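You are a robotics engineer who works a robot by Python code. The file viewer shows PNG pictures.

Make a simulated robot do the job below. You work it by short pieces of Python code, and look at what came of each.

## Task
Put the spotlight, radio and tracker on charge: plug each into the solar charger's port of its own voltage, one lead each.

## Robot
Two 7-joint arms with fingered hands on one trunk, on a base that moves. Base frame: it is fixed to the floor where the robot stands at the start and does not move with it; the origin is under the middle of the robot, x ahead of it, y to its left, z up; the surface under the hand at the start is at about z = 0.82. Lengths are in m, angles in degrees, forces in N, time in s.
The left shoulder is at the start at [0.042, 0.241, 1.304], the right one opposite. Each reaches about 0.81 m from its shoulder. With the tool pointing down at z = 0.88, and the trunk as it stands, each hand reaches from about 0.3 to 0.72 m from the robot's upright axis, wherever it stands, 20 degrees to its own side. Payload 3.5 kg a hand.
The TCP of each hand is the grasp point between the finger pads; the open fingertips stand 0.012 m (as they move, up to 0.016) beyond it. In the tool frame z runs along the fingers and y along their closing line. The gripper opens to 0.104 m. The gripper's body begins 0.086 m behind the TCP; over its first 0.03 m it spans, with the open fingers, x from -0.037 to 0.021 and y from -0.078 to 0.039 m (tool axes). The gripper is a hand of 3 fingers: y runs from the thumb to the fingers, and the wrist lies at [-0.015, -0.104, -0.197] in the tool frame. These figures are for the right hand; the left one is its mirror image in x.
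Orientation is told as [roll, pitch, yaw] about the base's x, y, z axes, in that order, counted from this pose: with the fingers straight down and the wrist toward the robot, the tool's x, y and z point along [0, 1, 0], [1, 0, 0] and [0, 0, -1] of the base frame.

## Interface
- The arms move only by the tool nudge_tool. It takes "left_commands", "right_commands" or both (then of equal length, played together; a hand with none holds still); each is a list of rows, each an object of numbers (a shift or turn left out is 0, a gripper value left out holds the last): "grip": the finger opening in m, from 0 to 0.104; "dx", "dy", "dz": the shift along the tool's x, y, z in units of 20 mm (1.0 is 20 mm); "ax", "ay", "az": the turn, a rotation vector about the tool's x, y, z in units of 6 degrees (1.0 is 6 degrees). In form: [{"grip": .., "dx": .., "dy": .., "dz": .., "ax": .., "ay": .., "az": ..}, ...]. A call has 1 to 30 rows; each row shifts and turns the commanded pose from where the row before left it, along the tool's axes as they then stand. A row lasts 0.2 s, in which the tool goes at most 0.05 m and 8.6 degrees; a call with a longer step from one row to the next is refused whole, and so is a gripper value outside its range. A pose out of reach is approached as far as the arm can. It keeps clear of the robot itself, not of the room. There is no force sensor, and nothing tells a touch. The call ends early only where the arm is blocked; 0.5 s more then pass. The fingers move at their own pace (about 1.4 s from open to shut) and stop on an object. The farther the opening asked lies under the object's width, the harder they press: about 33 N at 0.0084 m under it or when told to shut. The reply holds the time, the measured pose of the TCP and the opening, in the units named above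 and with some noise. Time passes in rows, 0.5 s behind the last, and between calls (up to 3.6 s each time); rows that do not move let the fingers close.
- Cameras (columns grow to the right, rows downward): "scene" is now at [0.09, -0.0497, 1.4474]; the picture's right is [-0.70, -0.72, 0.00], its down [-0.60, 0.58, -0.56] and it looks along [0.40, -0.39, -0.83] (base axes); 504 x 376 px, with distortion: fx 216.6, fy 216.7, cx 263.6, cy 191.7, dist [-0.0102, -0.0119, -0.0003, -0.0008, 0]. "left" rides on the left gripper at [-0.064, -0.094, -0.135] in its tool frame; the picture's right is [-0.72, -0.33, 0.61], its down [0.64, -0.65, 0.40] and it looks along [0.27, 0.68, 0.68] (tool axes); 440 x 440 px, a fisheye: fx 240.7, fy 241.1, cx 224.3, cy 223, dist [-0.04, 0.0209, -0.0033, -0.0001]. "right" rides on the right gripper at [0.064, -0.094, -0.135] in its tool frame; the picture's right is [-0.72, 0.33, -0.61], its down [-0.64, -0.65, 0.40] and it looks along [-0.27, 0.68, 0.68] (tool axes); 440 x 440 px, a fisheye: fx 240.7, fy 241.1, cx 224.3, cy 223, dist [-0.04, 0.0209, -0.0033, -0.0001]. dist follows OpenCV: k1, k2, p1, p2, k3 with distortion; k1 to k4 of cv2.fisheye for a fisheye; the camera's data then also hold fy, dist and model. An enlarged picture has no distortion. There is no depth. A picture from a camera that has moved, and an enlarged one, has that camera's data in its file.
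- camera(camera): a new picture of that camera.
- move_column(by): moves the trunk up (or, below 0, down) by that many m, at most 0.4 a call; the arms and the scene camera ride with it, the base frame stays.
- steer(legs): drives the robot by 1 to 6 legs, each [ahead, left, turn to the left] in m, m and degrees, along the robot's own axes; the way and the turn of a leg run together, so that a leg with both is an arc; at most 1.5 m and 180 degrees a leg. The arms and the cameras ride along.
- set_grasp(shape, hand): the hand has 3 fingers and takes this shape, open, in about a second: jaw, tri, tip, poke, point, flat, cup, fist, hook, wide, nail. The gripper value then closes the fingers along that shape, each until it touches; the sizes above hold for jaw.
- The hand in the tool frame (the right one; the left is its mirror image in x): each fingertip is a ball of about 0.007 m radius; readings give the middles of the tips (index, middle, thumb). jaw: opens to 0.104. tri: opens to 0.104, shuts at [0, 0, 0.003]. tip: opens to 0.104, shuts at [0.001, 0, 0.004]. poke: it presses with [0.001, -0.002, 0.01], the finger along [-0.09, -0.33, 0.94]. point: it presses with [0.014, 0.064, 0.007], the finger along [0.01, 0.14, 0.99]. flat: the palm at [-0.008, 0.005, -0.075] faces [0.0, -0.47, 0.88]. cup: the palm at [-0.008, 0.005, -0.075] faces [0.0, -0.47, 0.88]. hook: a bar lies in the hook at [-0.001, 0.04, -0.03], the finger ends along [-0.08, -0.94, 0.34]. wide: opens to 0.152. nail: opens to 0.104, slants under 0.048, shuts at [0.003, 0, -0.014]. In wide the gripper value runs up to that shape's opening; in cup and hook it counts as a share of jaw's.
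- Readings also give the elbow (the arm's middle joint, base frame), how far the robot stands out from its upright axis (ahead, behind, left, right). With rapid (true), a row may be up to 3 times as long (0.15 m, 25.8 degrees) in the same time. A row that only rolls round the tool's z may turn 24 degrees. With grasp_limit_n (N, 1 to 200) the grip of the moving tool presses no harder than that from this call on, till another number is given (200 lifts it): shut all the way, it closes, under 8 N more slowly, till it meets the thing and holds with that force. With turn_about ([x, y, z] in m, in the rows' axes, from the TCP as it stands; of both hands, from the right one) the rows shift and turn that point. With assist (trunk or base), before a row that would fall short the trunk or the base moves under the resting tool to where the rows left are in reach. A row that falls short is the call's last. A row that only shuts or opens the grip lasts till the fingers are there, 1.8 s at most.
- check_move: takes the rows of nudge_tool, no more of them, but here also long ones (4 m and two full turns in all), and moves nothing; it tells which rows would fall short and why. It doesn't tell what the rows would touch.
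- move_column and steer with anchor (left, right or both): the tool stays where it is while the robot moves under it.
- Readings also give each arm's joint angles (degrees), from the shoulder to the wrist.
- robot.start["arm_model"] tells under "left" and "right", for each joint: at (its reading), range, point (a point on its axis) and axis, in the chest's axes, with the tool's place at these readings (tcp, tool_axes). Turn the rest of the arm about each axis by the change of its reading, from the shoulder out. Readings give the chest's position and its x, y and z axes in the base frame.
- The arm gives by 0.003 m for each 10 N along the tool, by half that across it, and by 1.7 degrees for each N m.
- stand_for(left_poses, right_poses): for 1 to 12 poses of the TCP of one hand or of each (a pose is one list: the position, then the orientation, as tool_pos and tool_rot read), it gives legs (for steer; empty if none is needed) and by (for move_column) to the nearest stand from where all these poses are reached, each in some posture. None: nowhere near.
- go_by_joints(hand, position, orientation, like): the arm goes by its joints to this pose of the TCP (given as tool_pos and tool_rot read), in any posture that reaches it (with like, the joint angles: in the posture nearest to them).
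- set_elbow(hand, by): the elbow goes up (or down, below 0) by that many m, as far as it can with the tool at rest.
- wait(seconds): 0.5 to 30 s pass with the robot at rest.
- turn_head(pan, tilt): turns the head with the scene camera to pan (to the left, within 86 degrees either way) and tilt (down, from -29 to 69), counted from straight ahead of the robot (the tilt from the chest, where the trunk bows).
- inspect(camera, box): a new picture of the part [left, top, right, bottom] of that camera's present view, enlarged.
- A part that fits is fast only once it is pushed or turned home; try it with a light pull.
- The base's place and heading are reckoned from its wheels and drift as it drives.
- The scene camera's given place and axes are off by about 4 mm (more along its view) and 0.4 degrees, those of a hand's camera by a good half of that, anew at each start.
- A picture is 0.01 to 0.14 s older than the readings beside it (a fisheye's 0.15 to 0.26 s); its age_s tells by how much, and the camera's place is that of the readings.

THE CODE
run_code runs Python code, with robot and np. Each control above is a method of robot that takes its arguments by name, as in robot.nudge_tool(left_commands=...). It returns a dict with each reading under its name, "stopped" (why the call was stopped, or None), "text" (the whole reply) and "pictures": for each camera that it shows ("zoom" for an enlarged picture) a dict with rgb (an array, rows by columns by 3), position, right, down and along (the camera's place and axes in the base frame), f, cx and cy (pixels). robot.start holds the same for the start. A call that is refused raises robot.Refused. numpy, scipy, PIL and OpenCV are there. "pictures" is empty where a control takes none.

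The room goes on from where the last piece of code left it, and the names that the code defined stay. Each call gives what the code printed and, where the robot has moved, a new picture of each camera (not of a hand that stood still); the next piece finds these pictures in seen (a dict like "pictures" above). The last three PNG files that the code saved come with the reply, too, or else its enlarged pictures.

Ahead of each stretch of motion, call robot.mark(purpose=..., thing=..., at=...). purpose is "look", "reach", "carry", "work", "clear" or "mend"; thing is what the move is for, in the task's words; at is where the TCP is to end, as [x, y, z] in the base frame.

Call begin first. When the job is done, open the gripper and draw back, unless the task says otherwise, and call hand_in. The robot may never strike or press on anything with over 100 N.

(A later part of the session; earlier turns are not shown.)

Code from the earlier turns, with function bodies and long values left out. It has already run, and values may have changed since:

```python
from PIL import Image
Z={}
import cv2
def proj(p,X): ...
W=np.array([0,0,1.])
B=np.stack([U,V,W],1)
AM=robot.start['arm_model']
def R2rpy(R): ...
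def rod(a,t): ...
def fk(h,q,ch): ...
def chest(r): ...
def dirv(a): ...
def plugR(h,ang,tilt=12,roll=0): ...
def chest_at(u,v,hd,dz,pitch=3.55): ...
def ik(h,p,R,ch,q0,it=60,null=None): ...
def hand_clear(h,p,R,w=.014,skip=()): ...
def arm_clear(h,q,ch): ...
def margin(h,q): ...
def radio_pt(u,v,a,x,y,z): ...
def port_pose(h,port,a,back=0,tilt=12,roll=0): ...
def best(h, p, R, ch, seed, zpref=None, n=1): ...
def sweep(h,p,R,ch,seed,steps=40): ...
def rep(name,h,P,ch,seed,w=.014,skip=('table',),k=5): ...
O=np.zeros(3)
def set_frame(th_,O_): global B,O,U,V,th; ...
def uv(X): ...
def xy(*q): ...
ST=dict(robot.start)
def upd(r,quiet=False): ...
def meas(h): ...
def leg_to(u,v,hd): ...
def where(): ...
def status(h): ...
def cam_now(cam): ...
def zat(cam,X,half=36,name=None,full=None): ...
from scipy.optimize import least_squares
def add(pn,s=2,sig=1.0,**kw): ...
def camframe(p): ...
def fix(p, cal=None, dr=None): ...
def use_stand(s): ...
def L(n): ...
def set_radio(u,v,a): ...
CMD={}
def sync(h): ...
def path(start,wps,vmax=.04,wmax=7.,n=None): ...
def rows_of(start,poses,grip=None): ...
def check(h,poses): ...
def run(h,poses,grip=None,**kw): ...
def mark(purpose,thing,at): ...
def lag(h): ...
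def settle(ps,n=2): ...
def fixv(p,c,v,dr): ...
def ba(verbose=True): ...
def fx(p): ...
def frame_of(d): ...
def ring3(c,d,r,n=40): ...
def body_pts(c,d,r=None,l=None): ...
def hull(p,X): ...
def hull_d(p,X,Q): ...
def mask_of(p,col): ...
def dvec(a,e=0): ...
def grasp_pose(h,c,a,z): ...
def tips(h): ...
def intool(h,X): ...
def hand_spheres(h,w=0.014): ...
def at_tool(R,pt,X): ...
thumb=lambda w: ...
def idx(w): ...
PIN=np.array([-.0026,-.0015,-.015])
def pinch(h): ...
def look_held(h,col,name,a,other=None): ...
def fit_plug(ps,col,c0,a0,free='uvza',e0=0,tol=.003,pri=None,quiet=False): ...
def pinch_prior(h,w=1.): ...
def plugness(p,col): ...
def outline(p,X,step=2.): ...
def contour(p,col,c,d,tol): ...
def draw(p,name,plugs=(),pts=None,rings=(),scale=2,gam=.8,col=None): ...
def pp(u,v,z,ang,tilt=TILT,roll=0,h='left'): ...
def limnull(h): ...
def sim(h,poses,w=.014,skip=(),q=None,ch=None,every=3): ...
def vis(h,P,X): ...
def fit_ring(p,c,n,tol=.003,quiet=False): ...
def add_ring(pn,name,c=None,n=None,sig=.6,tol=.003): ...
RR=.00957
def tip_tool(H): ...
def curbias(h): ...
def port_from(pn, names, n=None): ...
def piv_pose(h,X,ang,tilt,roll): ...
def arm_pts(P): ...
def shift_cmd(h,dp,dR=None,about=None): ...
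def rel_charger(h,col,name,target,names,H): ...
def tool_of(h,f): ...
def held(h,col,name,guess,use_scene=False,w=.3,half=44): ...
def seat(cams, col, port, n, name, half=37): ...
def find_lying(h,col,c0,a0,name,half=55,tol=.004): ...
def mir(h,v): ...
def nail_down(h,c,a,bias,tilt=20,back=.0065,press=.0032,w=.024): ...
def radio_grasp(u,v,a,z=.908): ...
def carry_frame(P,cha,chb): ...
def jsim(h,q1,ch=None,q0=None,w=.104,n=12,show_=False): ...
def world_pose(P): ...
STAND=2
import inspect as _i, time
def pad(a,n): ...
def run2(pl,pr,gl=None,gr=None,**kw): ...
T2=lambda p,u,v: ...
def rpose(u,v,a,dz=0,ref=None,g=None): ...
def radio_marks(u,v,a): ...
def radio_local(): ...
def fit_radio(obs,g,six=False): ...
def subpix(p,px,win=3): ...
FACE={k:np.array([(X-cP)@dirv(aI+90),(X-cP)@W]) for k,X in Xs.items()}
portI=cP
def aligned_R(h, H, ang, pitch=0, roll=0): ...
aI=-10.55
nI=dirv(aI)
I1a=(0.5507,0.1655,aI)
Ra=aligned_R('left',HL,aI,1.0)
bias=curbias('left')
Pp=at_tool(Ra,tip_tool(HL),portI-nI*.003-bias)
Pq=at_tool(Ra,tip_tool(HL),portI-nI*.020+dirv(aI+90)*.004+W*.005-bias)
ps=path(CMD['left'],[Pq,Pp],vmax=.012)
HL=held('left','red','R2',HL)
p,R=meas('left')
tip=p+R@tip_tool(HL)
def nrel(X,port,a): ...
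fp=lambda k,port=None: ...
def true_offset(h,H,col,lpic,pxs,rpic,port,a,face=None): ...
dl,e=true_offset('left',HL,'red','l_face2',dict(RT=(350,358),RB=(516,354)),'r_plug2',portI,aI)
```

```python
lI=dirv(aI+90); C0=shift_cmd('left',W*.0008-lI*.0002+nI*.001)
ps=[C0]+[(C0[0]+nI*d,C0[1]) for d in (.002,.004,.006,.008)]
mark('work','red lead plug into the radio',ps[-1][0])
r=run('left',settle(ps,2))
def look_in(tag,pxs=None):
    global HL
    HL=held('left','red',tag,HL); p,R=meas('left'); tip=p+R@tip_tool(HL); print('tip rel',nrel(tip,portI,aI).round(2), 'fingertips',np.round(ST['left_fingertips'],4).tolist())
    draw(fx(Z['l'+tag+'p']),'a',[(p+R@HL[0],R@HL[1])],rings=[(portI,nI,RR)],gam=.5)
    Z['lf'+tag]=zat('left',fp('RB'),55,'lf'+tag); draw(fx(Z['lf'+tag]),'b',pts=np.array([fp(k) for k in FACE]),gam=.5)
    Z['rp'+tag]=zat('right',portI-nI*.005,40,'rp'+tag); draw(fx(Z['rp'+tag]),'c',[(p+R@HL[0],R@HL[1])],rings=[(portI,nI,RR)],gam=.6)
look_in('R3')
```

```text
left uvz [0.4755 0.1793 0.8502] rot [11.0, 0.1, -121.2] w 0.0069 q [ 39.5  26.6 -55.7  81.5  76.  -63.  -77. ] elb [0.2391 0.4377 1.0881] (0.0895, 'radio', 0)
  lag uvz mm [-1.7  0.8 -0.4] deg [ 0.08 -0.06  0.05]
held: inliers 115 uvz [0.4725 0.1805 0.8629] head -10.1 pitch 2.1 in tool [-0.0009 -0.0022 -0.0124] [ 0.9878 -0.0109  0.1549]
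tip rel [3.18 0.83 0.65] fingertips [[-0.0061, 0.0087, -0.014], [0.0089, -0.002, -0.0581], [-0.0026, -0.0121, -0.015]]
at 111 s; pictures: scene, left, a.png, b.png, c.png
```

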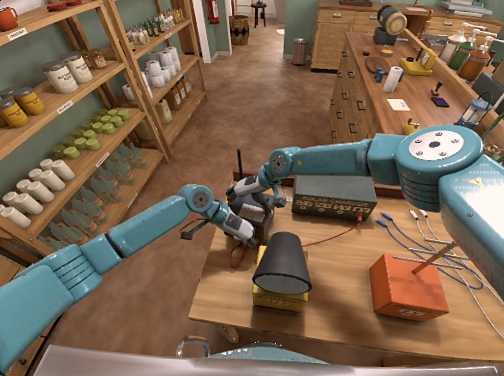

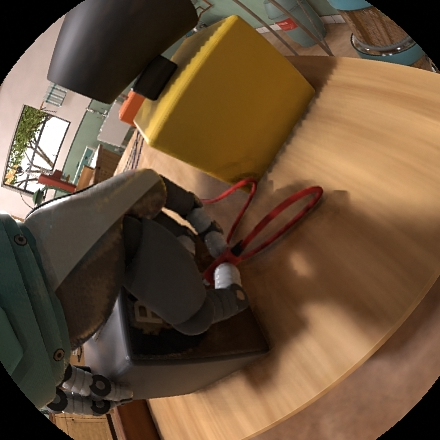

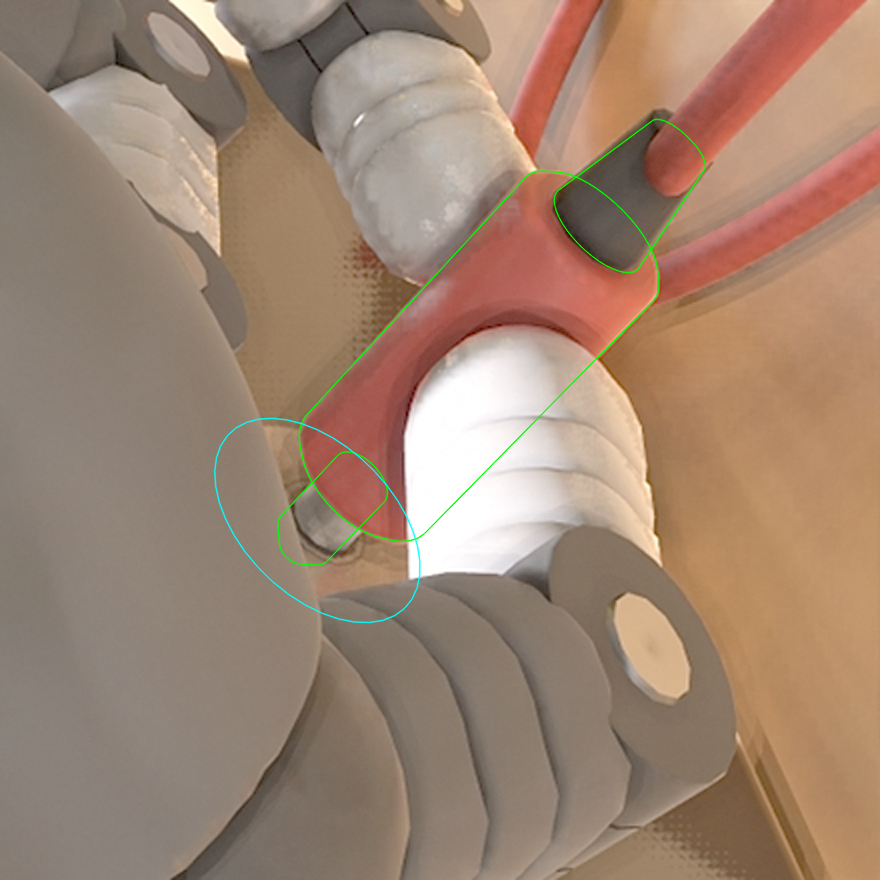

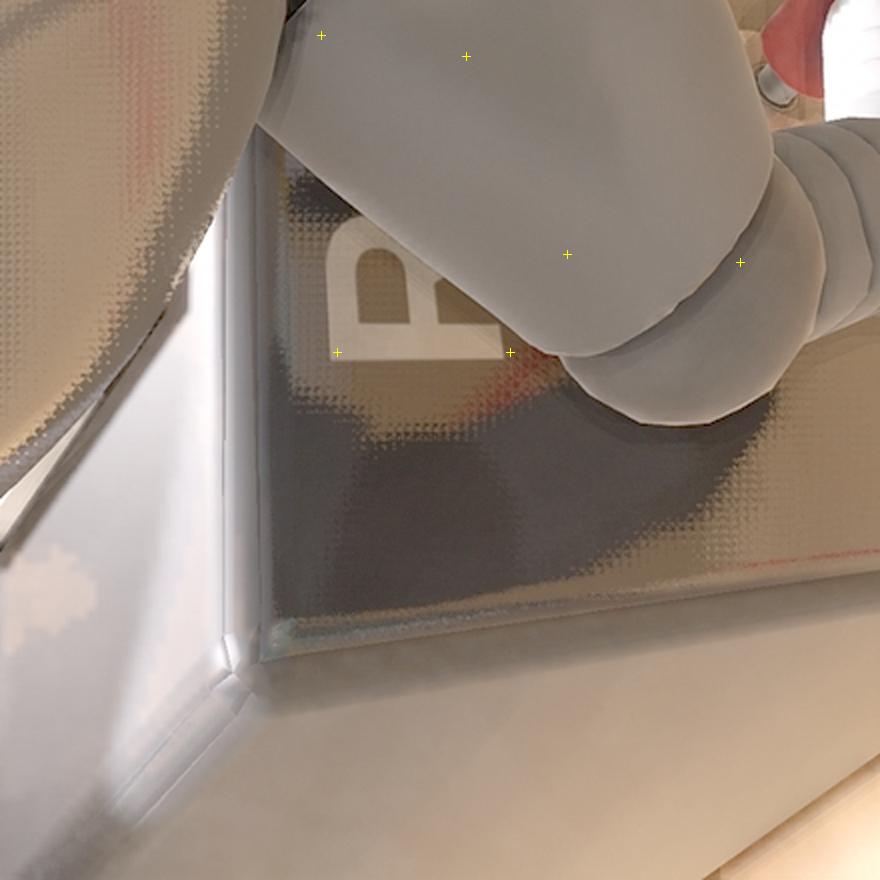

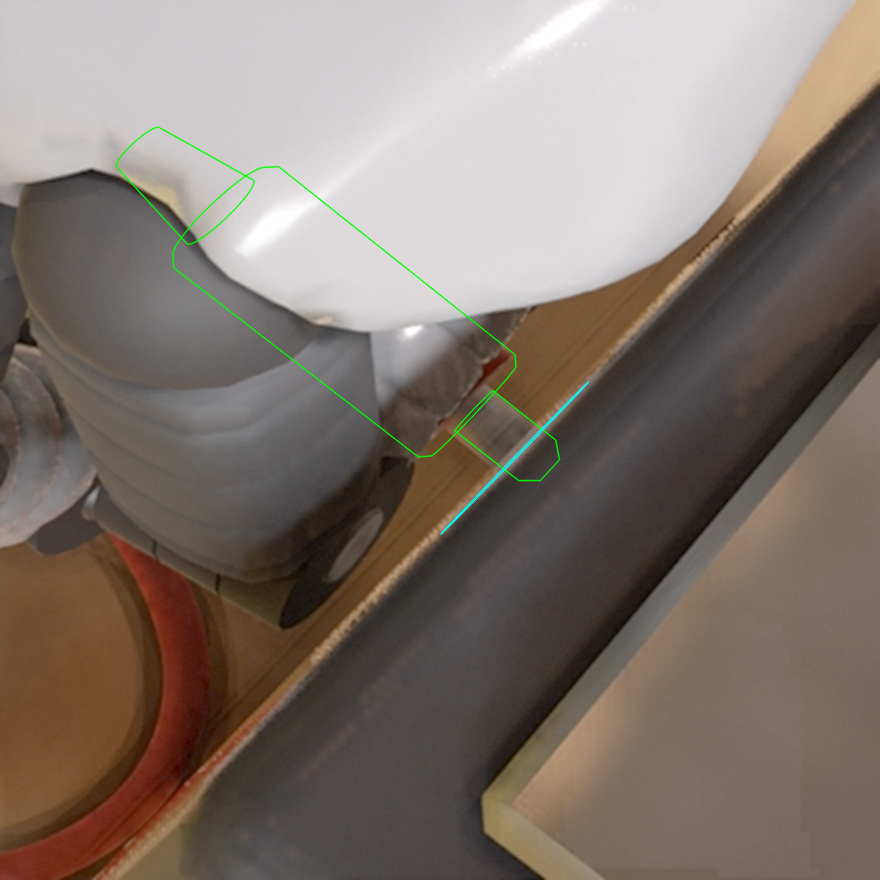

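```python
piv=np.array([-.004,-.0017,-.0135]); ps=[]
for d,t in ((.002,0),(.004,1),(.006,3),(.008,5.5),(.010,8),(.0115,9)):
    ps.append(shift_cmd('left',nI*d,rod(lI,-np.radians(t)),piv))
print(R2rpy(ps[-1][1]), (ps[-1][1][:,2]@B).round(3)); sim('left',ps,.007,skip=('radio',),every=0)
mark('work','red lead plug into the radio',ps[-1][0])
r=run('left',settle(ps,2)); look_in('R4'); lag('right')
```

```text
[  19.9537    0.0478 -121.241 ] [ 0.335 -0.063 -0.94 ]
rows 6 worst hand (0.0244, 'spot', 2, 0) arm (0.088, 'radio', 0, 0) err 0.0 margin 49
left uvz [0.4827 0.1768 0.8502] rot [19.4, -0.1, -121.5] w 0.0069 q [ 36.3  28.5 -54.8  85.6  73.1 -56.  -80.5] elb [0.2218 0.4437 1.0816] (0.0914, 'radio', 0)
  lag uvz mm [-7.6  0.9 -1.5] deg [-0.04  0.57 -0.26]
held: inliers 118 uvz [0.4759 0.1788 0.8613] head -9.3 pitch 5.5 in tool [-0.0034 -0.0022 -0.0125] [ 0.9703 -0.0307  0.2399]
tip rel [6.76 0.08 0.46] fingertips [[-0.0061, 0.0087, -0.014], [0.0089, -0.002, -0.0581], [-0.0045, -0.0119, -0.0148]]
  lag uvz mm [ 3.2 -4.5  5.9] deg [-1.43 -0.12 -0.46]
at 113 s; pictures: scene, left, a.png, b.png, c.png
```

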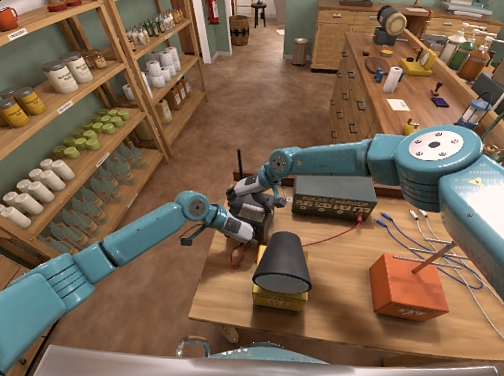

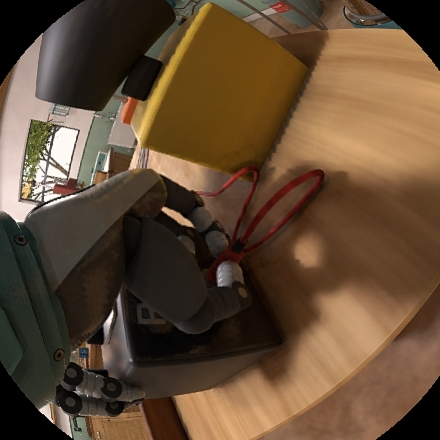

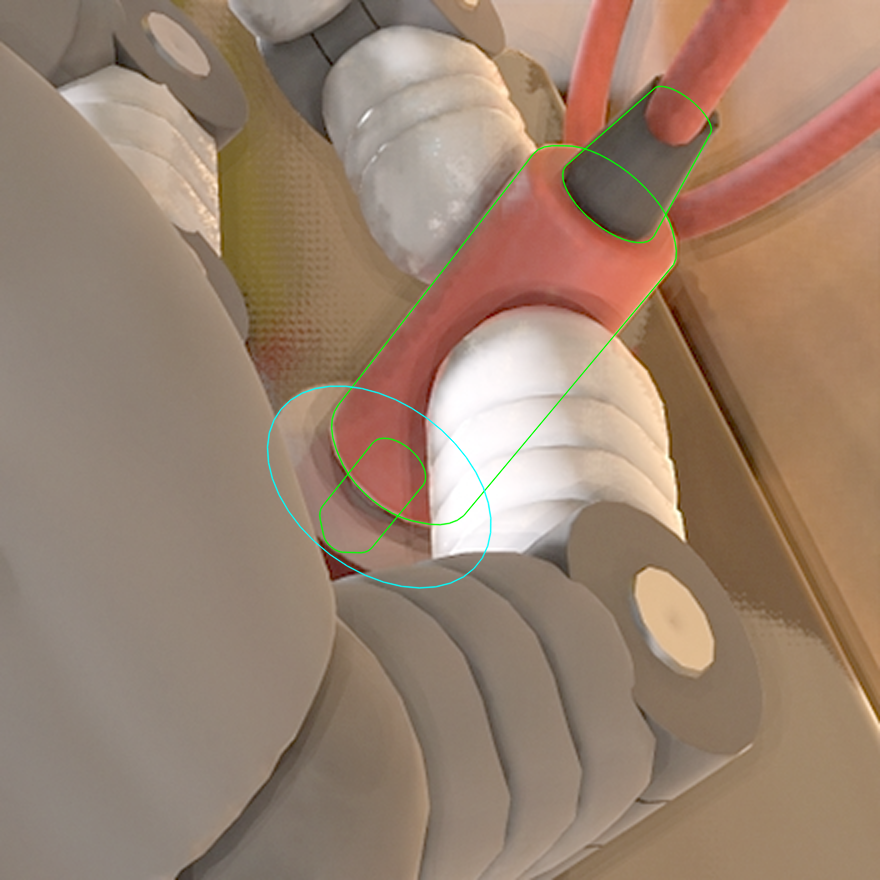

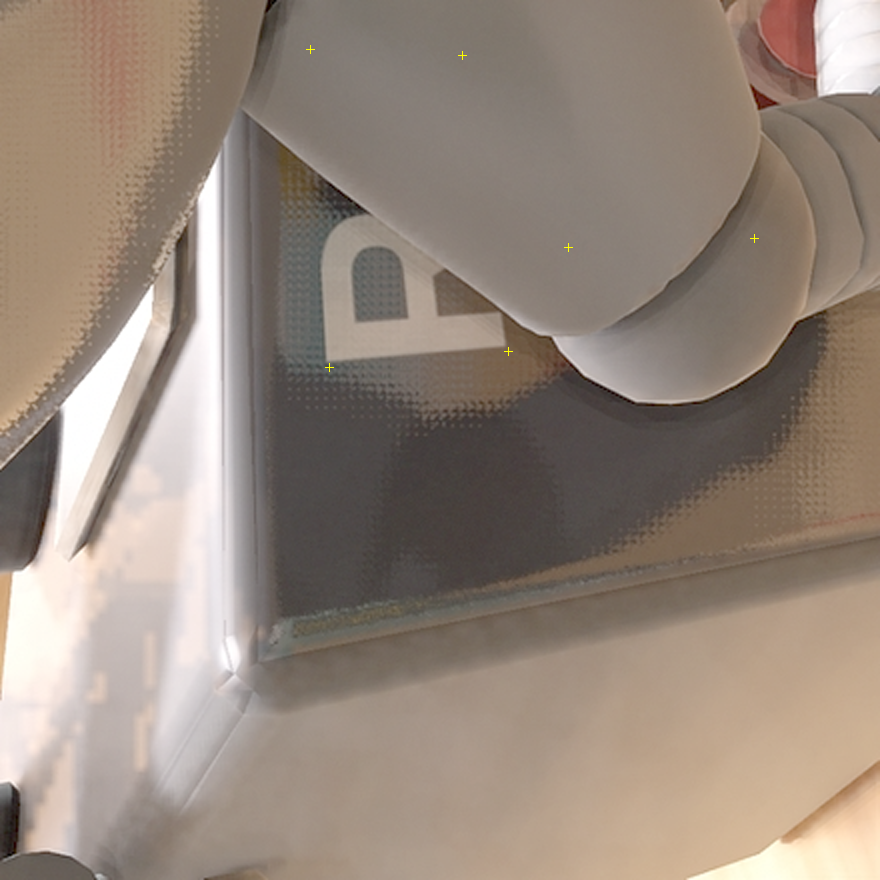

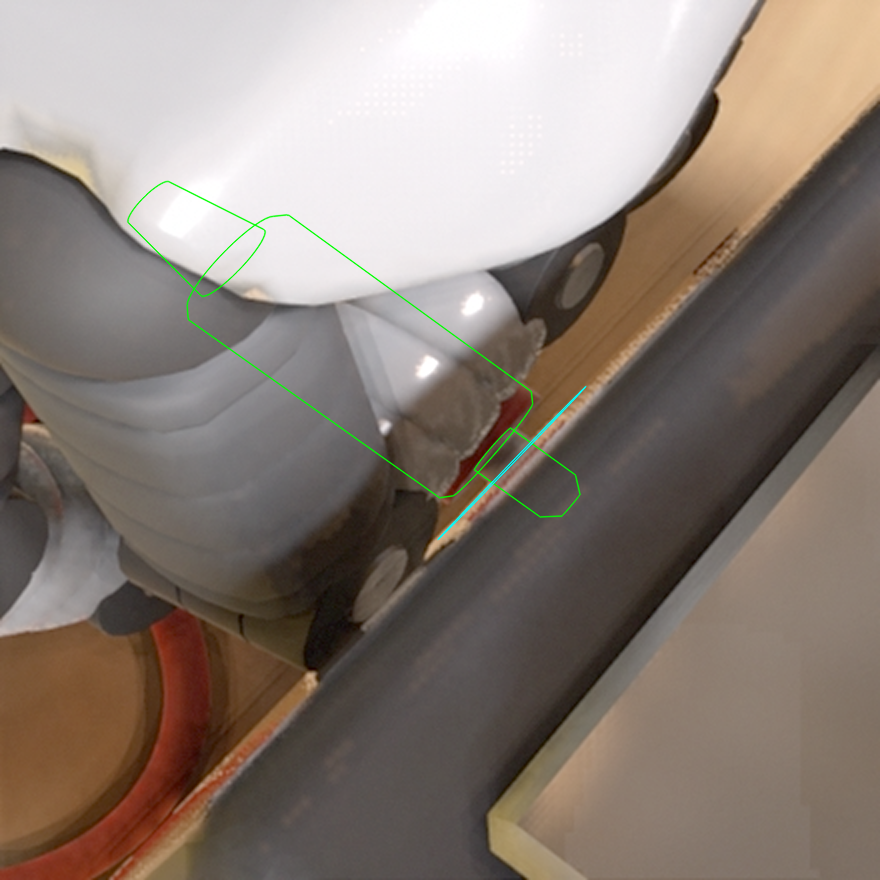

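```python
piv=np.array([-.005,-.0017,-.014]); ps=[]
for d,t,yw,z in ((-.002,2,0,.001),(-.0025,5,1,.002),(-.002,8,2,.002),(-.001,11,3,.002),(.0005,12,3,.002),(.0015,12,3,.002)):
    ps.append(shift_cmd('left',nI*d+W*z,rod(W,-np.radians(yw))@rod(lI,-np.radians(t)),piv))
sim('left',[(p_-nI*.006,R_) for p_,R_ in ps],.007,skip=('radio',),every=1)
```

```text
0 [0.483 0.177 0.853] [ 35.  30. -55.  88.  72. -54. -80.] e 0.0 elb [0.22 0.45 1.08] (0.0211, 'spot', 2) (0.0964, 'radio', 0)
1 [0.483 0.177 0.855] [ 34.  31. -54.  90.  71. -52. -83.] e 0.0 elb [0.21 0.45 1.08] (0.0191, 'spot', 2) (0.0994, 'radio', 0)
2 [0.484 0.177 0.855] [ 33.  32. -54.  91.  71. -49. -85.] e 0.0 elb [0.2  0.46 1.08] (0.018, 'spot', 2) (0.1012, 'radio', 0)
3 [0.485 0.176 0.856] [ 31.  32. -54.  92.  71. -47. -88.] e 0.0 elb [0.2  0.46 1.08] (0.0174, 'spot', 2) (0.1026, 'radio', 0)
4 [0.487 0.176 0.856] [ 31.  32. -54.  92.  71. -46. -89.] e 0.0 elb [0.2  0.46 1.08] (0.0181, 'spot', 2) (0.1026, 'radio', 0)
5 [0.488 0.176 0.856] [ 31.  32. -54.  91.  71. -46. -89.] e 0.0 elb [0.2  0.46 1.08] (0.0188, 'spot', 2) (0.1019, 'radio', 0)
rows 6 worst hand (0.0174, 'spot', 2, 3) arm (0.0964, 'radio', 0, 0) err 0.0 margin 52
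at 113 s; pictures: none, as the robot has not moved
```

```python
mark('work','red lead plug into the radio',ps[-1][0])
r=run('left',settle(ps,2)); look_in('R5'); lag('right')
```

```text
left uvz [0.4865 0.1761 0.8545] rot [31.3, 0.0, -124.5] w 0.0067 q [ 31.4  31.7 -53.7  90.8  71.6 -46.9 -89.4] elb [0.1978 0.4578 1.0727] (0.0996, 'radio', 0)
  lag uvz mm [-7.2  1.4 -1.5] deg [ 0.06  0.66 -0.27]
held: inliers 118 uvz [0.4775 0.1795 0.8613] head -10.6 pitch 3.2 in tool [-0.0044 -0.0027 -0.0123] [ 0.8817 -0.0615  0.4677]
tip rel [ 8.31  0.6  -0.53] fingertips [[-0.0061, 0.0087, -0.014], [0.0089, -0.002, -0.0581], [-0.006, -0.013, -0.0138]]
  lag uvz mm [ 3.4 -4.4  5.9] deg [-1.43 -0.12 -0.46]
at 115 s; pictures: scene, left, a.png, b.png, c.png
```

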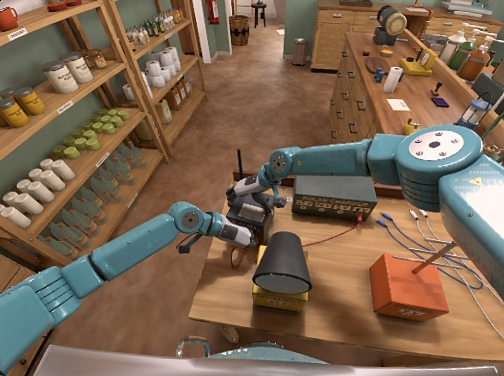

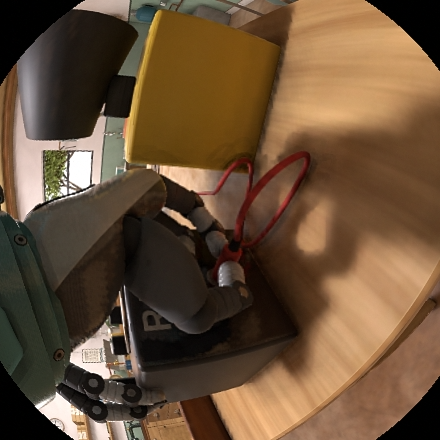

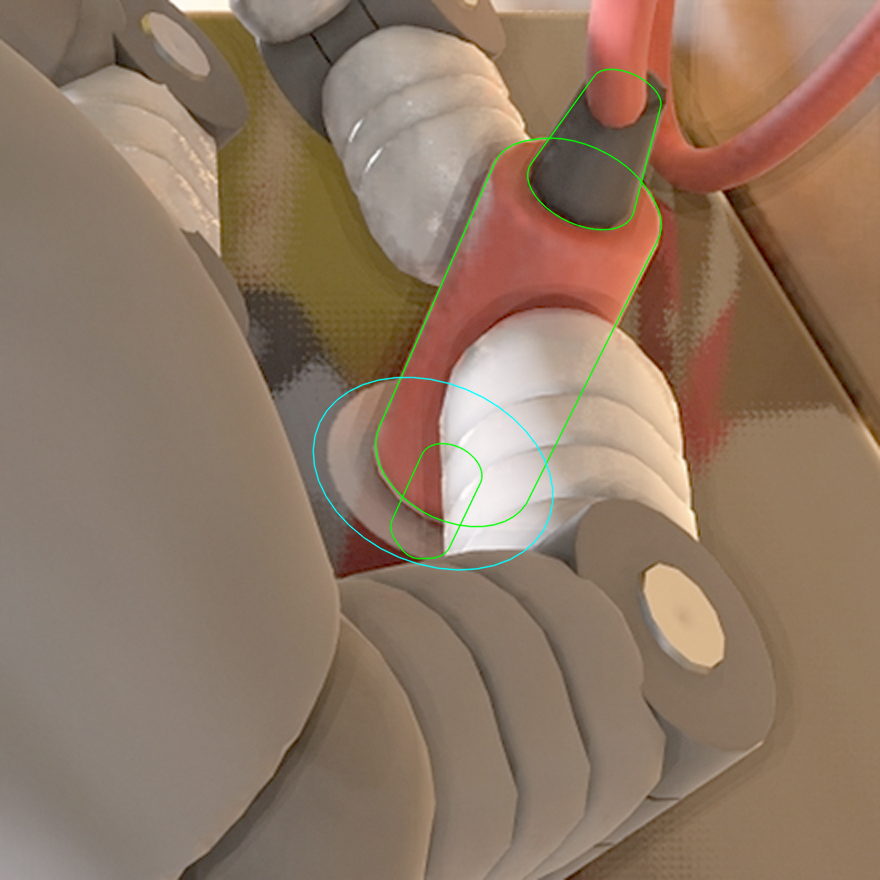

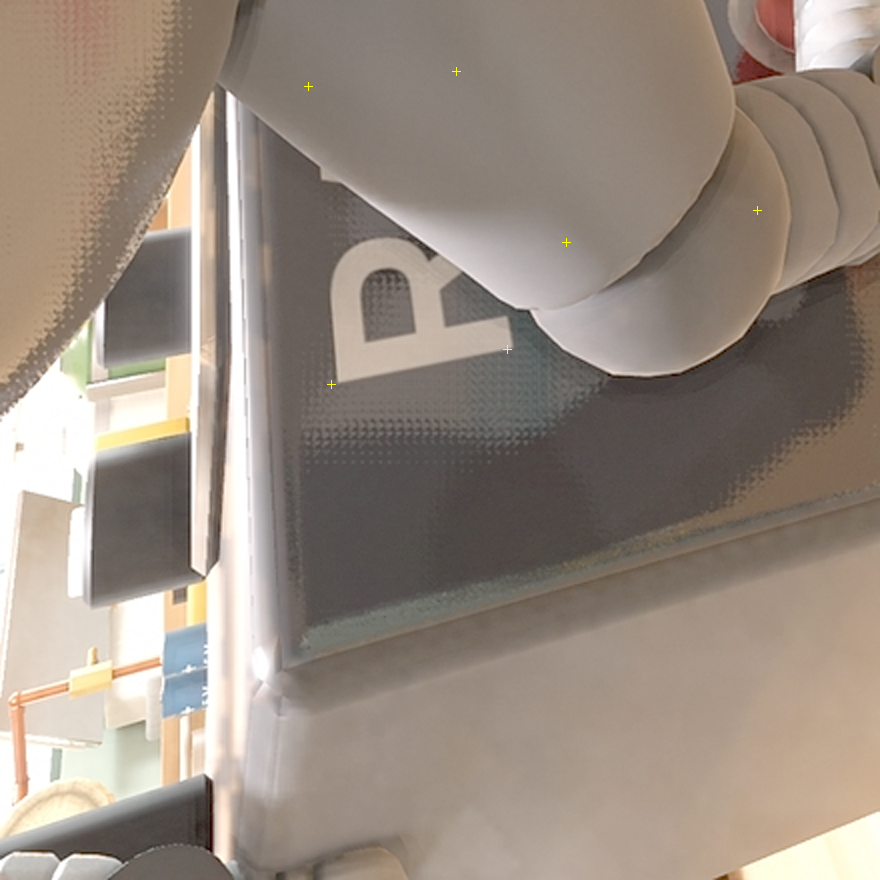

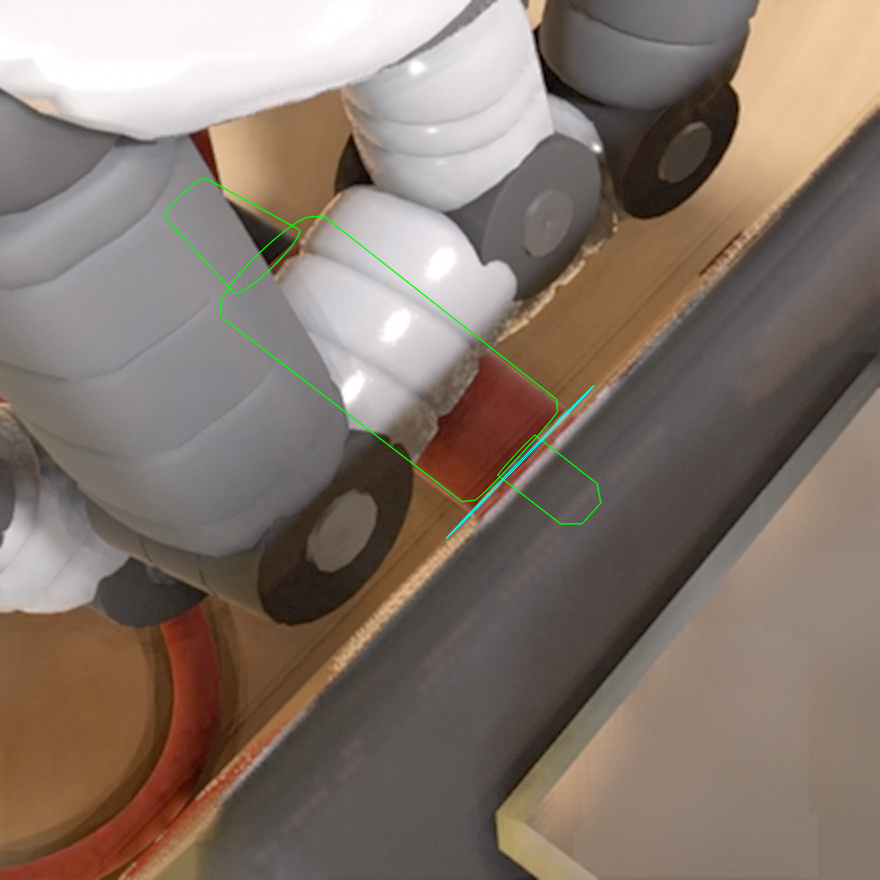

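```python
Z['rz0']=zat('right',portI-nI*.003,20,'rz0'); im0=draw(fx(Z['rz0']),'a',gam=.55)
ps=[shift_cmd('left',-nI*d) for d in (.003,.006,.009,.0115)]
mark('work','red lead plug in the radio, light pull',ps[-1][0])
r=run('left',settle(ps,2))
HL=held('left','red','R6',HL); p,R=meas('left'); print(nrel(p+R@tip_tool(HL),portI,aI).round(2),np.round(ST['left_fingertips'],4).tolist())
Z['rz1']=zat('right',portI-nI*.003,20,'rz1'); Image.fromarray(im0).save('a.png'); draw(fx(Z['rz1']),'b',gam=.55)
draw(fx(Z['lR6p']),'c',gam=.5)
```

```text
left uvz [0.4848 0.1776 0.8557] rot [31.8, 0.1, -124.1] w 0.0054 q [ 30.7  32.6 -53.5  92.3  71.  -46.1 -88.9] elb [0.1925 0.4608 1.0769] (0.104, 'radio', 0)
  lag uvz mm [ 2.4  0.8 -0.3] deg [0.04 0.15 0.13]
held: inliers 117 uvz [0.4768 0.1811 0.8626] head -14.2 pitch -0.8 in tool [-0.0034 -0.0031 -0.0113] [0.842  0.011  0.5392]
[ 7.31  0.5  -0.89] [[-0.0061, 0.0087, -0.014], [0.0089, -0.002, -0.0581], [-0.0042, -0.0128, -0.0143]]
at 116 s; pictures: scene, a.png, b.png, c.png
```

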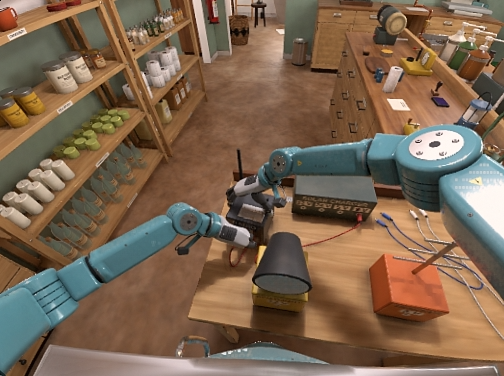

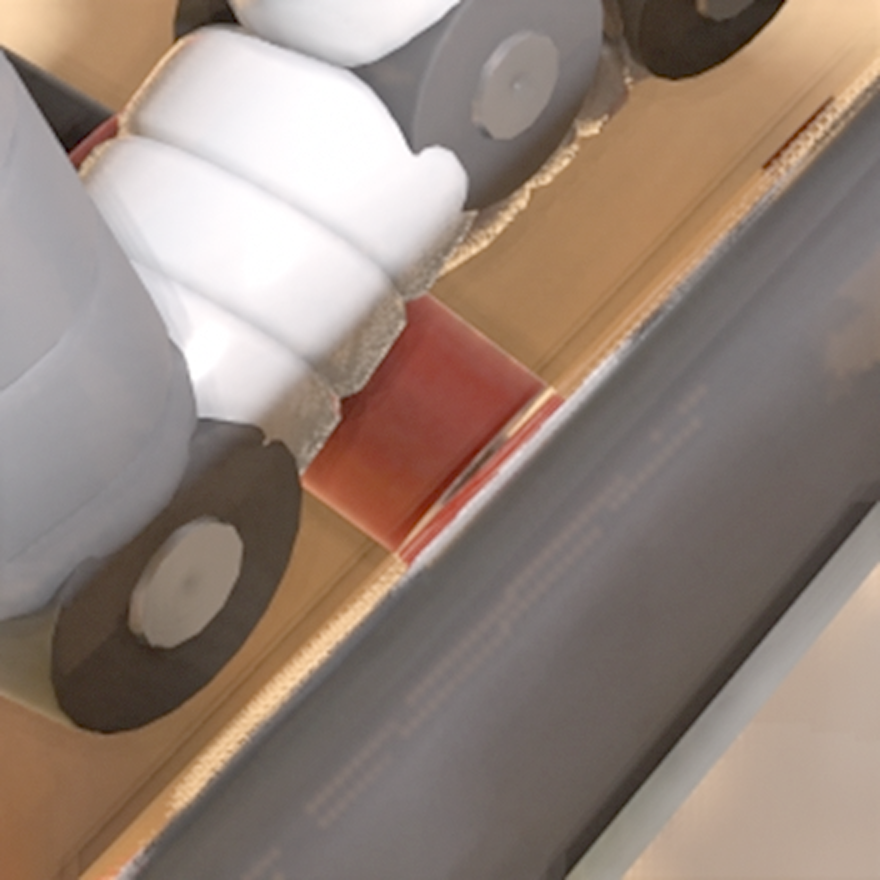

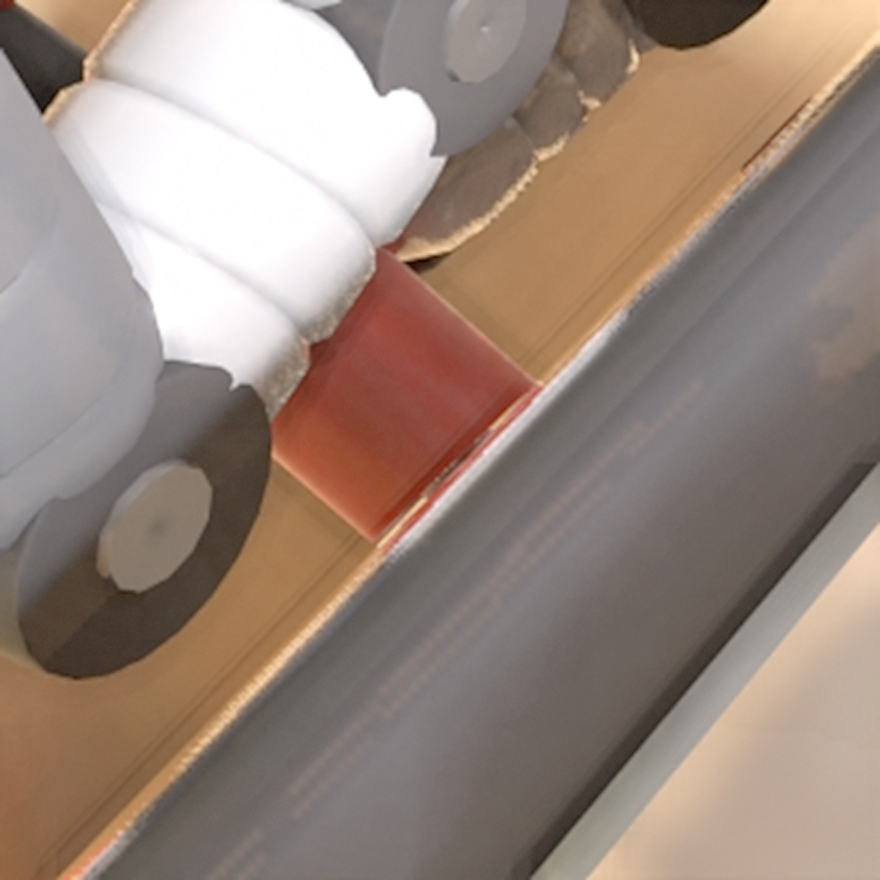

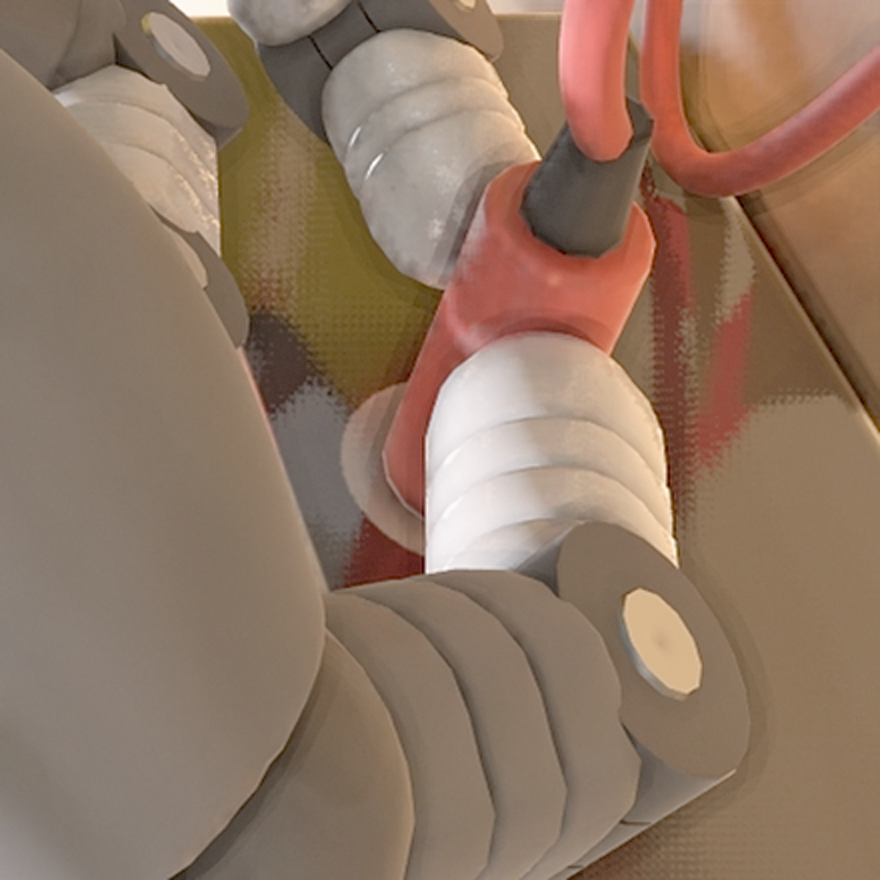

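```python
for h in ('left','right'): print(h,[j['range'] for j in AM[h]['joints']] if 'joints' in AM[h] else AM[h].keys())
import os; print(os.cpu_count())
t0=time.time(); 
for i in range(20): ik('right',*CMD['right'],chest(ST),np.array(ST['right_joint angles'])+5,24)
print((time.time()-t0)/20)
```

```text
left dict_keys(['at', 'range', 'point', 'axis', 'slides', 'tcp', 'tool_axes', 'P', 'A', 'q0', 'lo', 'hi', 'Rt'])
right dict_keys(['at', 'range', 'point', 'axis', 'slides', 'tcp', 'tool_axes', 'P', 'A', 'q0', 'lo', 'hi', 'Rt'])
2
0.004490649700164795
at 116 s; pictures: none, as the robot has not moved
```

```python
from IPython.display import display if False else None
```

```text
Traceback (most recent call last):
  File "code110", line 1
    from IPython.display import display if False else None
                                        ^^
SyntaxError: invalid syntax
at 116 s; pictures: none, as the robot has not moved
```

```python
for h in ('left','right'): print(h,AM[h]['lo'],AM[h]['hi']); print(np.round(AM[h]['P'],3).tolist())
P=fk('right',np.array(ST['right_joint angles']),chest(ST))[2]; print(np.linalg.norm(np.diff(P,axis=0),axis=1).round(3))
f=cam_now('scene'); f['cam']='scene'; f['stand']=STAND; f['ST']=dict(ST)
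p=zat('scene',xy(.5,-.42,.82),70,'s_leads',f); draw(fx(p),'a',gam=.8)
# old top-down rectification from the first picture
def topdown(p,name,u0=.15,u1=.78,v0=-.68,v1=.32,z=.823,res=.001):
    uu,vv=np.meshgrid(np.arange(u1,u0,-res),np.arange(v1,v0,-res),indexing='ij'); X=np.stack([uu,vv,np.full_like(uu,z)],-1).reshape(-1,3)@B.T+O
    P=proj(p,X).reshape(*uu.shape,2).astype(np.float32); im=cv2.remap(p['rgb'],P[...,0],P[...,1],cv2.INTER_CUBIC)
    for u in np.arange(.2,u1,.1): cv2.putText(im,'%.1f'%u,(2,int((u1-u)/res)+4),0,.4,(255,255,0)); cv2.line(im,(26,int((u1-u)/res)),(36,int((u1-u)/res)),(255,255,0))
    for v in np.arange(-.6,v1,.1): cv2.putText(im,'%.1f'%v,(int((v1-v)/res)-12,12),0,.4,(255,255,0)); cv2.line(im,(int((v1-v)/res),14),(int((v1-v)/res),24),(255,255,0))
    if name: Image.fromarray(im).save(name+'.png')
    return im
p0=dict(robot.start['pictures']['scene']); p0.update(cam='scene',stand=0,ST={'time_s':0.0})
topdown(fx(p0),'b'); print(list(Z.keys()))
```

```text
left [ -66.  -23. -147.    2. -164. -115. -172.] [170. 147. 147. 144. 164. 115. 172.]
[[0.02, 0.174, 0.0], [0.02, 0.24, 0.0], [0.109, 0.227, 0.01], [0.311, 0.171, 0.047], [0.336, 0.094, 0.095], [0.327, -0.067, 0.194], [0.363, -0.067, 0.152]]
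right [ -66.  -23. -147.    2. -164. -115. -172.] [170. 147. 147. 144. 164. 115. 172.]
[[0.02, -0.174, 0.0], [0.02, -0.24, 0.0], [0.012, -0.29, 0.075], [0.014, -0.423, 0.242], [0.084, -0.454, 0.188], [0.207, -0.472, 0.045], [0.243, -0.472, 0.003]]
[0.067 0.09  0.213 0.094 0.189 0.055]
['s_spot', 's_radio', 's_red', 'r_a', 'l_a', 'r_b', 's_ch', 'l_ch', 'r_ch', 'l_ra', 'r_ra', 'l_sp', 'r_lab', 'l_lab', 's_all', 's_tr', 'r_x', 'r_tr', 's_sp', 'l_red', 'r_blue', 's_pl', 's_leg', 'l_leg', 'r_floor', 'r_floor2', 's1_ch', 'l1_ch', 'r1_ch', 's1_red', 'l1_pl', 's1_pl', 'l1_ra', 's1_tr', 'l1_tr', 'l2_ch', 'l2_red', 'l2_ra', 's2_hand', 'l3_red', 'l3_ra', 'l4', 's4', 'l5', 'l6', 's6', 'l7', 's7', 'l7b', 'l8', 's8', 'l9', 'l10', 's10', 'l11', 'l12', 's12', 'l13', 's13', 'l14', 's14', 's15', 'l15', 'l16', 's16', 'l16p', 's16p', 'l17', 'l17p', 's17p', 's17w', 'l17w', 'l18p', 's18p', 'l19p', 's19p', 'l20p', 's20p', 'l21', 'l21p', 's21p', 'l22p5', 'l22p24', 'l22p', 's22p', 'l23p5', 'l23p24', 'l23p', 's23p', 'l24p5', 'l24p24', 'l24p', 's24p', 'l25p5', 'l25p24', 'l25p', 's25p', 's25r', 'l26p5', 'l26p24', 'l26p', 's26p', 's26r', 'l27p5', 'l27p24', 'l27p', 's27p', 'l28p5', 'l28p24', 'l28p', 's28p', 'l29p5', 'l29p24', 'l29p', 's29p', 'l30', 's30', 'l30p5', 'l30p24', 'l31p5', 'l31p24', 'l31p', 's31p', 'l32p5', 'l32p24', 'l32p', 's32p', 'l33p5', 'l33p24', 'l33p', 's33p', 'l34p5', 'l34p24', 'l34p', 's34p', 'l35p5', 'l35p24', 'l35p', 's35p', 'l36', 's36', 'l37', 'l38p', 's38p', 'l39p', 's39p', 'r40', 'r40h', 'r40s', 'full2scene', 'full2right', 'full2left', 's2top', 'r2top', 'l2R', 's2p', 's2m', 'sc_cab', 'r_cab', 'l_cab', 's_g', 'r_g', 's_t', 's_f', 'l_f', 's_g2', 'r_g2', 's_g3', 'r_g3', 's_b', 's_g4', 'r_g4', 'l_g4', 's_face', 's_12', 'l_face', 'lR1p', 'sR1p', 'r_plug', 's_hand', 'lR2p', 'sR2p',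 'l_face2', 'r_plug2', 'lR3p', 'sR3p', 'lfR3', 'rpR3', 'lR4p', 'sR4p', 'lfR4', 'rpR4', 'lR5p', 'sR5p', 'lfR5', 'rpR5', 'rz0', 'lR6p', 'sR6p', 'rz1', 's_leads']
at 116 s; pictures: a.png, b.png
```

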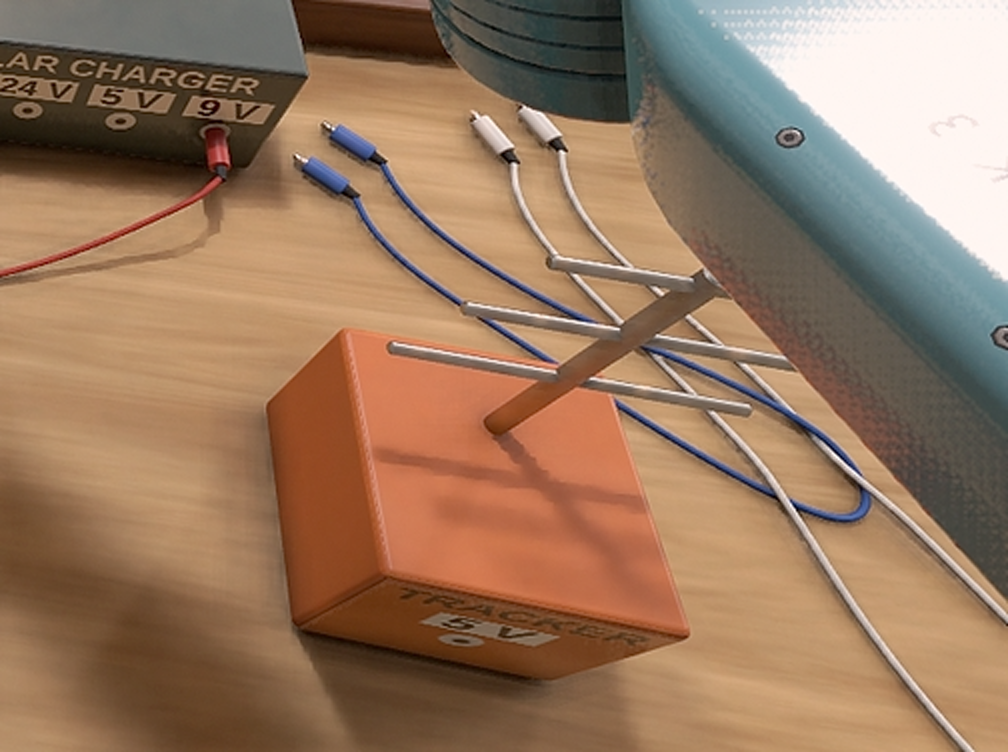

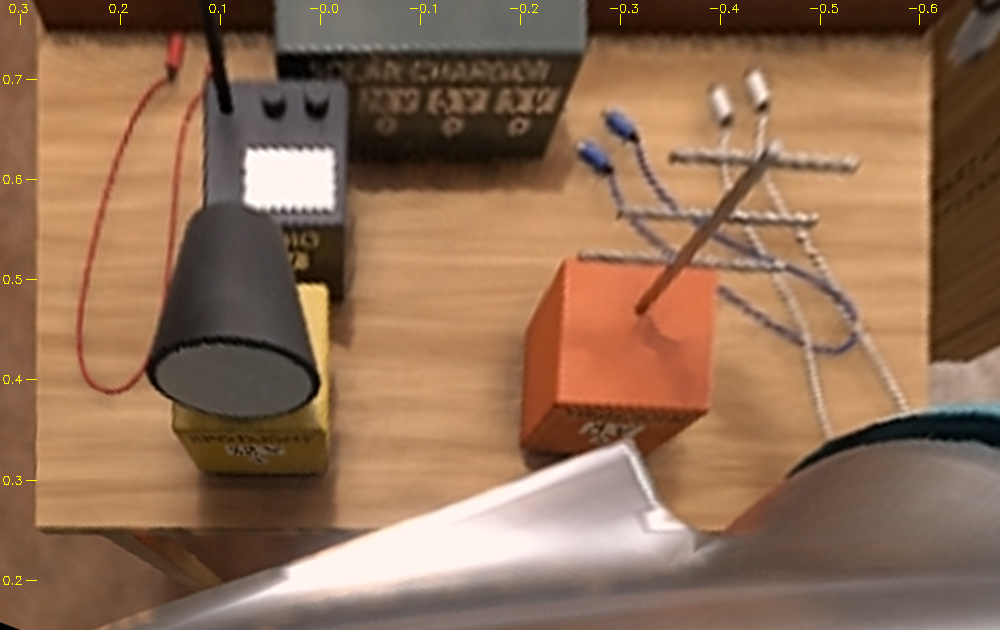

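```python
TL=27
def gp(h,u,v,z,a,t=TL,roll=0): return at_tool(plugR(h,a,t,roll),mir(h,PIN),xy(u,v,z))
def port_pose2(h,u,v,a,t=TL,roll=0,back=.022): return gp(h,u-back*np.cos(np.radians(a)),v-back*np.sin(np.radians(a)),.8638,a,t,roll)
def keyposes(h):
    return dict(b1=gp(h,.610,-.277,.828,51),b2=gp(h,.655,-.314,.828,51),w1=gp(h,.659,-.398,.828,22),w2=gp(h,.680,-.452,.828,22),
      A=port_pose2(h,.617,-.125,0),B=port_pose2(h,.323,-.262,-3.5,back=.03),C=port_pose2(h,.6176,-.001,0),D=port_pose2(h,.305,.054,0,back=.03))
def body_clear(h,q,ch):
    p,R,P,A=fk(h,q,ch); X,r=arm_pts(P); s=hand_spheres(h,.014); X=np.vstack([X[:18],p+s[:,:3]@R.T]); r=np.r_[r[:18],s[:,3]]
    Y=(X-ch[0])@ch[1]; q_=np.abs(Y-[0,0,-.06])-[.07,.10,.10]; d1=np.linalg.norm(np.maximum(q_,0),axis=1)+np.minimum(q_.max(1),0)-.04
    d2=np.where(Y[:,2]<0,np.hypot(Y[:,0]+.02,Y[:,1])-.09,9); return float((np.minimum(d1,d2)-r).min())
def quality(h,q,ch):
    m=margin(h,q); return min(arm_clear(h,q,ch)[0]/.03,m.min()/14,(q[3]-10)/18,body_clear(h,q,ch)/.02)
def sweep2(h,p,R,ch,seed,steps=22):
    q0,e=ik(h,p,R,ch,seed,30)
    if e>1e-3: return []
    out=[q0]
    for sg in (1,-1):
        q=q0.copy(); prev=None
        for i in range(steps):
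            pp_,RR_,P,A=fk(h,q,ch); J=np.vstack([np.cross(A,pp_-P).T,A.T]); n=np.linalg.svd(J)[2][-1]
            n=n*sg if prev is None else (n if n@prev>0 else -n); prev=n; q,e=ik(h,p,R,ch,q+14*n,3)
            if e>3e-3 or margin(h,q).min()<2: break
            out.append(q.copy())
    return out
def bestq(h,P,ch,seeds):
    b=(-9,None)
    for s in seeds:
        for q in sweep2(h,*P,ch,s):
            v=quality(h,q,ch)
            if v>b[0]: b=(v,q)
    return b
set_radio(*I1a); KR=keyposes('right'); KL=keyposes('left')
for k in KR: print(k,hand_clear('right',*KR[k],.024,('table',)),hand_clear('left',*KL[k],.024,('table',)))
seedH=np.array([87,20,-115,60,-54,30,120.]); seedL=np.array([40,28,-56,84,76,-62,-76.])
t0=time.time()
for st in [(.06,-.25,20,0),(.06,-.25,20,-.1),(.06,-.15,10,-.1),(.06,-.35,30,0)]:
    ch=chest_at(*st); print(st,{k:round(bestq('right',KR[k],ch,[seedH,seedL])[0],1) for k in KR})
print(time.time()-t0)
```

```text
b1 (0.031, 'charger', 6) (-0.0223, 'trk', 17)
b2 (0.0488, 'rail', 9) (0.0252, 'trk', 17)
w1 (0.0617, 'rail', 9) (0.0366, 'trk', 17)
w2 (0.0407, 'rail', 9) (0.0353, 'rail', 6)
A (0.0057, 'charger', 6) (0.0057, 'charger', 6)
B (0.0169, 'trk', 6) (0.0169, 'trk', 6)
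C (0.0068, 'charger', 6) (0.0051, 'charger', 6)
D (0.0147, 'spot', 6) (0.0147, 'spot', 6)
(0.06, -0.25, 20, 0) {'b1': np.float64(1.8), 'b2': -9, 'w1': np.float64(2.2), 'w2': np.float64(1.1), 'A': 1.7, 'B': np.float64(0.9), 'C': 0.5, 'D': 0.4}
(0.06, -0.25, 20, -0.1) {'b1': np.float64(3.2), 'b2': np.float64(2.1), 'w1': np.float64(3.5), 'w2': np.float64(2.8), 'A': 1.8, 'B': -9, 'C': 1.0, 'D': 0.0}
(0.06, -0.15, 10, -0.1) {'b1': np.float64(2.4), 'b2': -9, 'w1': np.float64(2.2), 'w2': -9, 'A': 1.2, 'B': -9, 'C': np.float64(0.8), 'D': -0.5}
(0.06, -0.35, 30, 0) {'b1': np.float64(2.3), 'b2': np.float64(1.0), 'w1': np.float64(3.1), 'w2': np.float64(2.6), 'A': 1.9, 'B': 0.3, 'C': -9, 'D': -9}
5.069845914840698
at 116 s; pictures: none, as the robot has not moved
```

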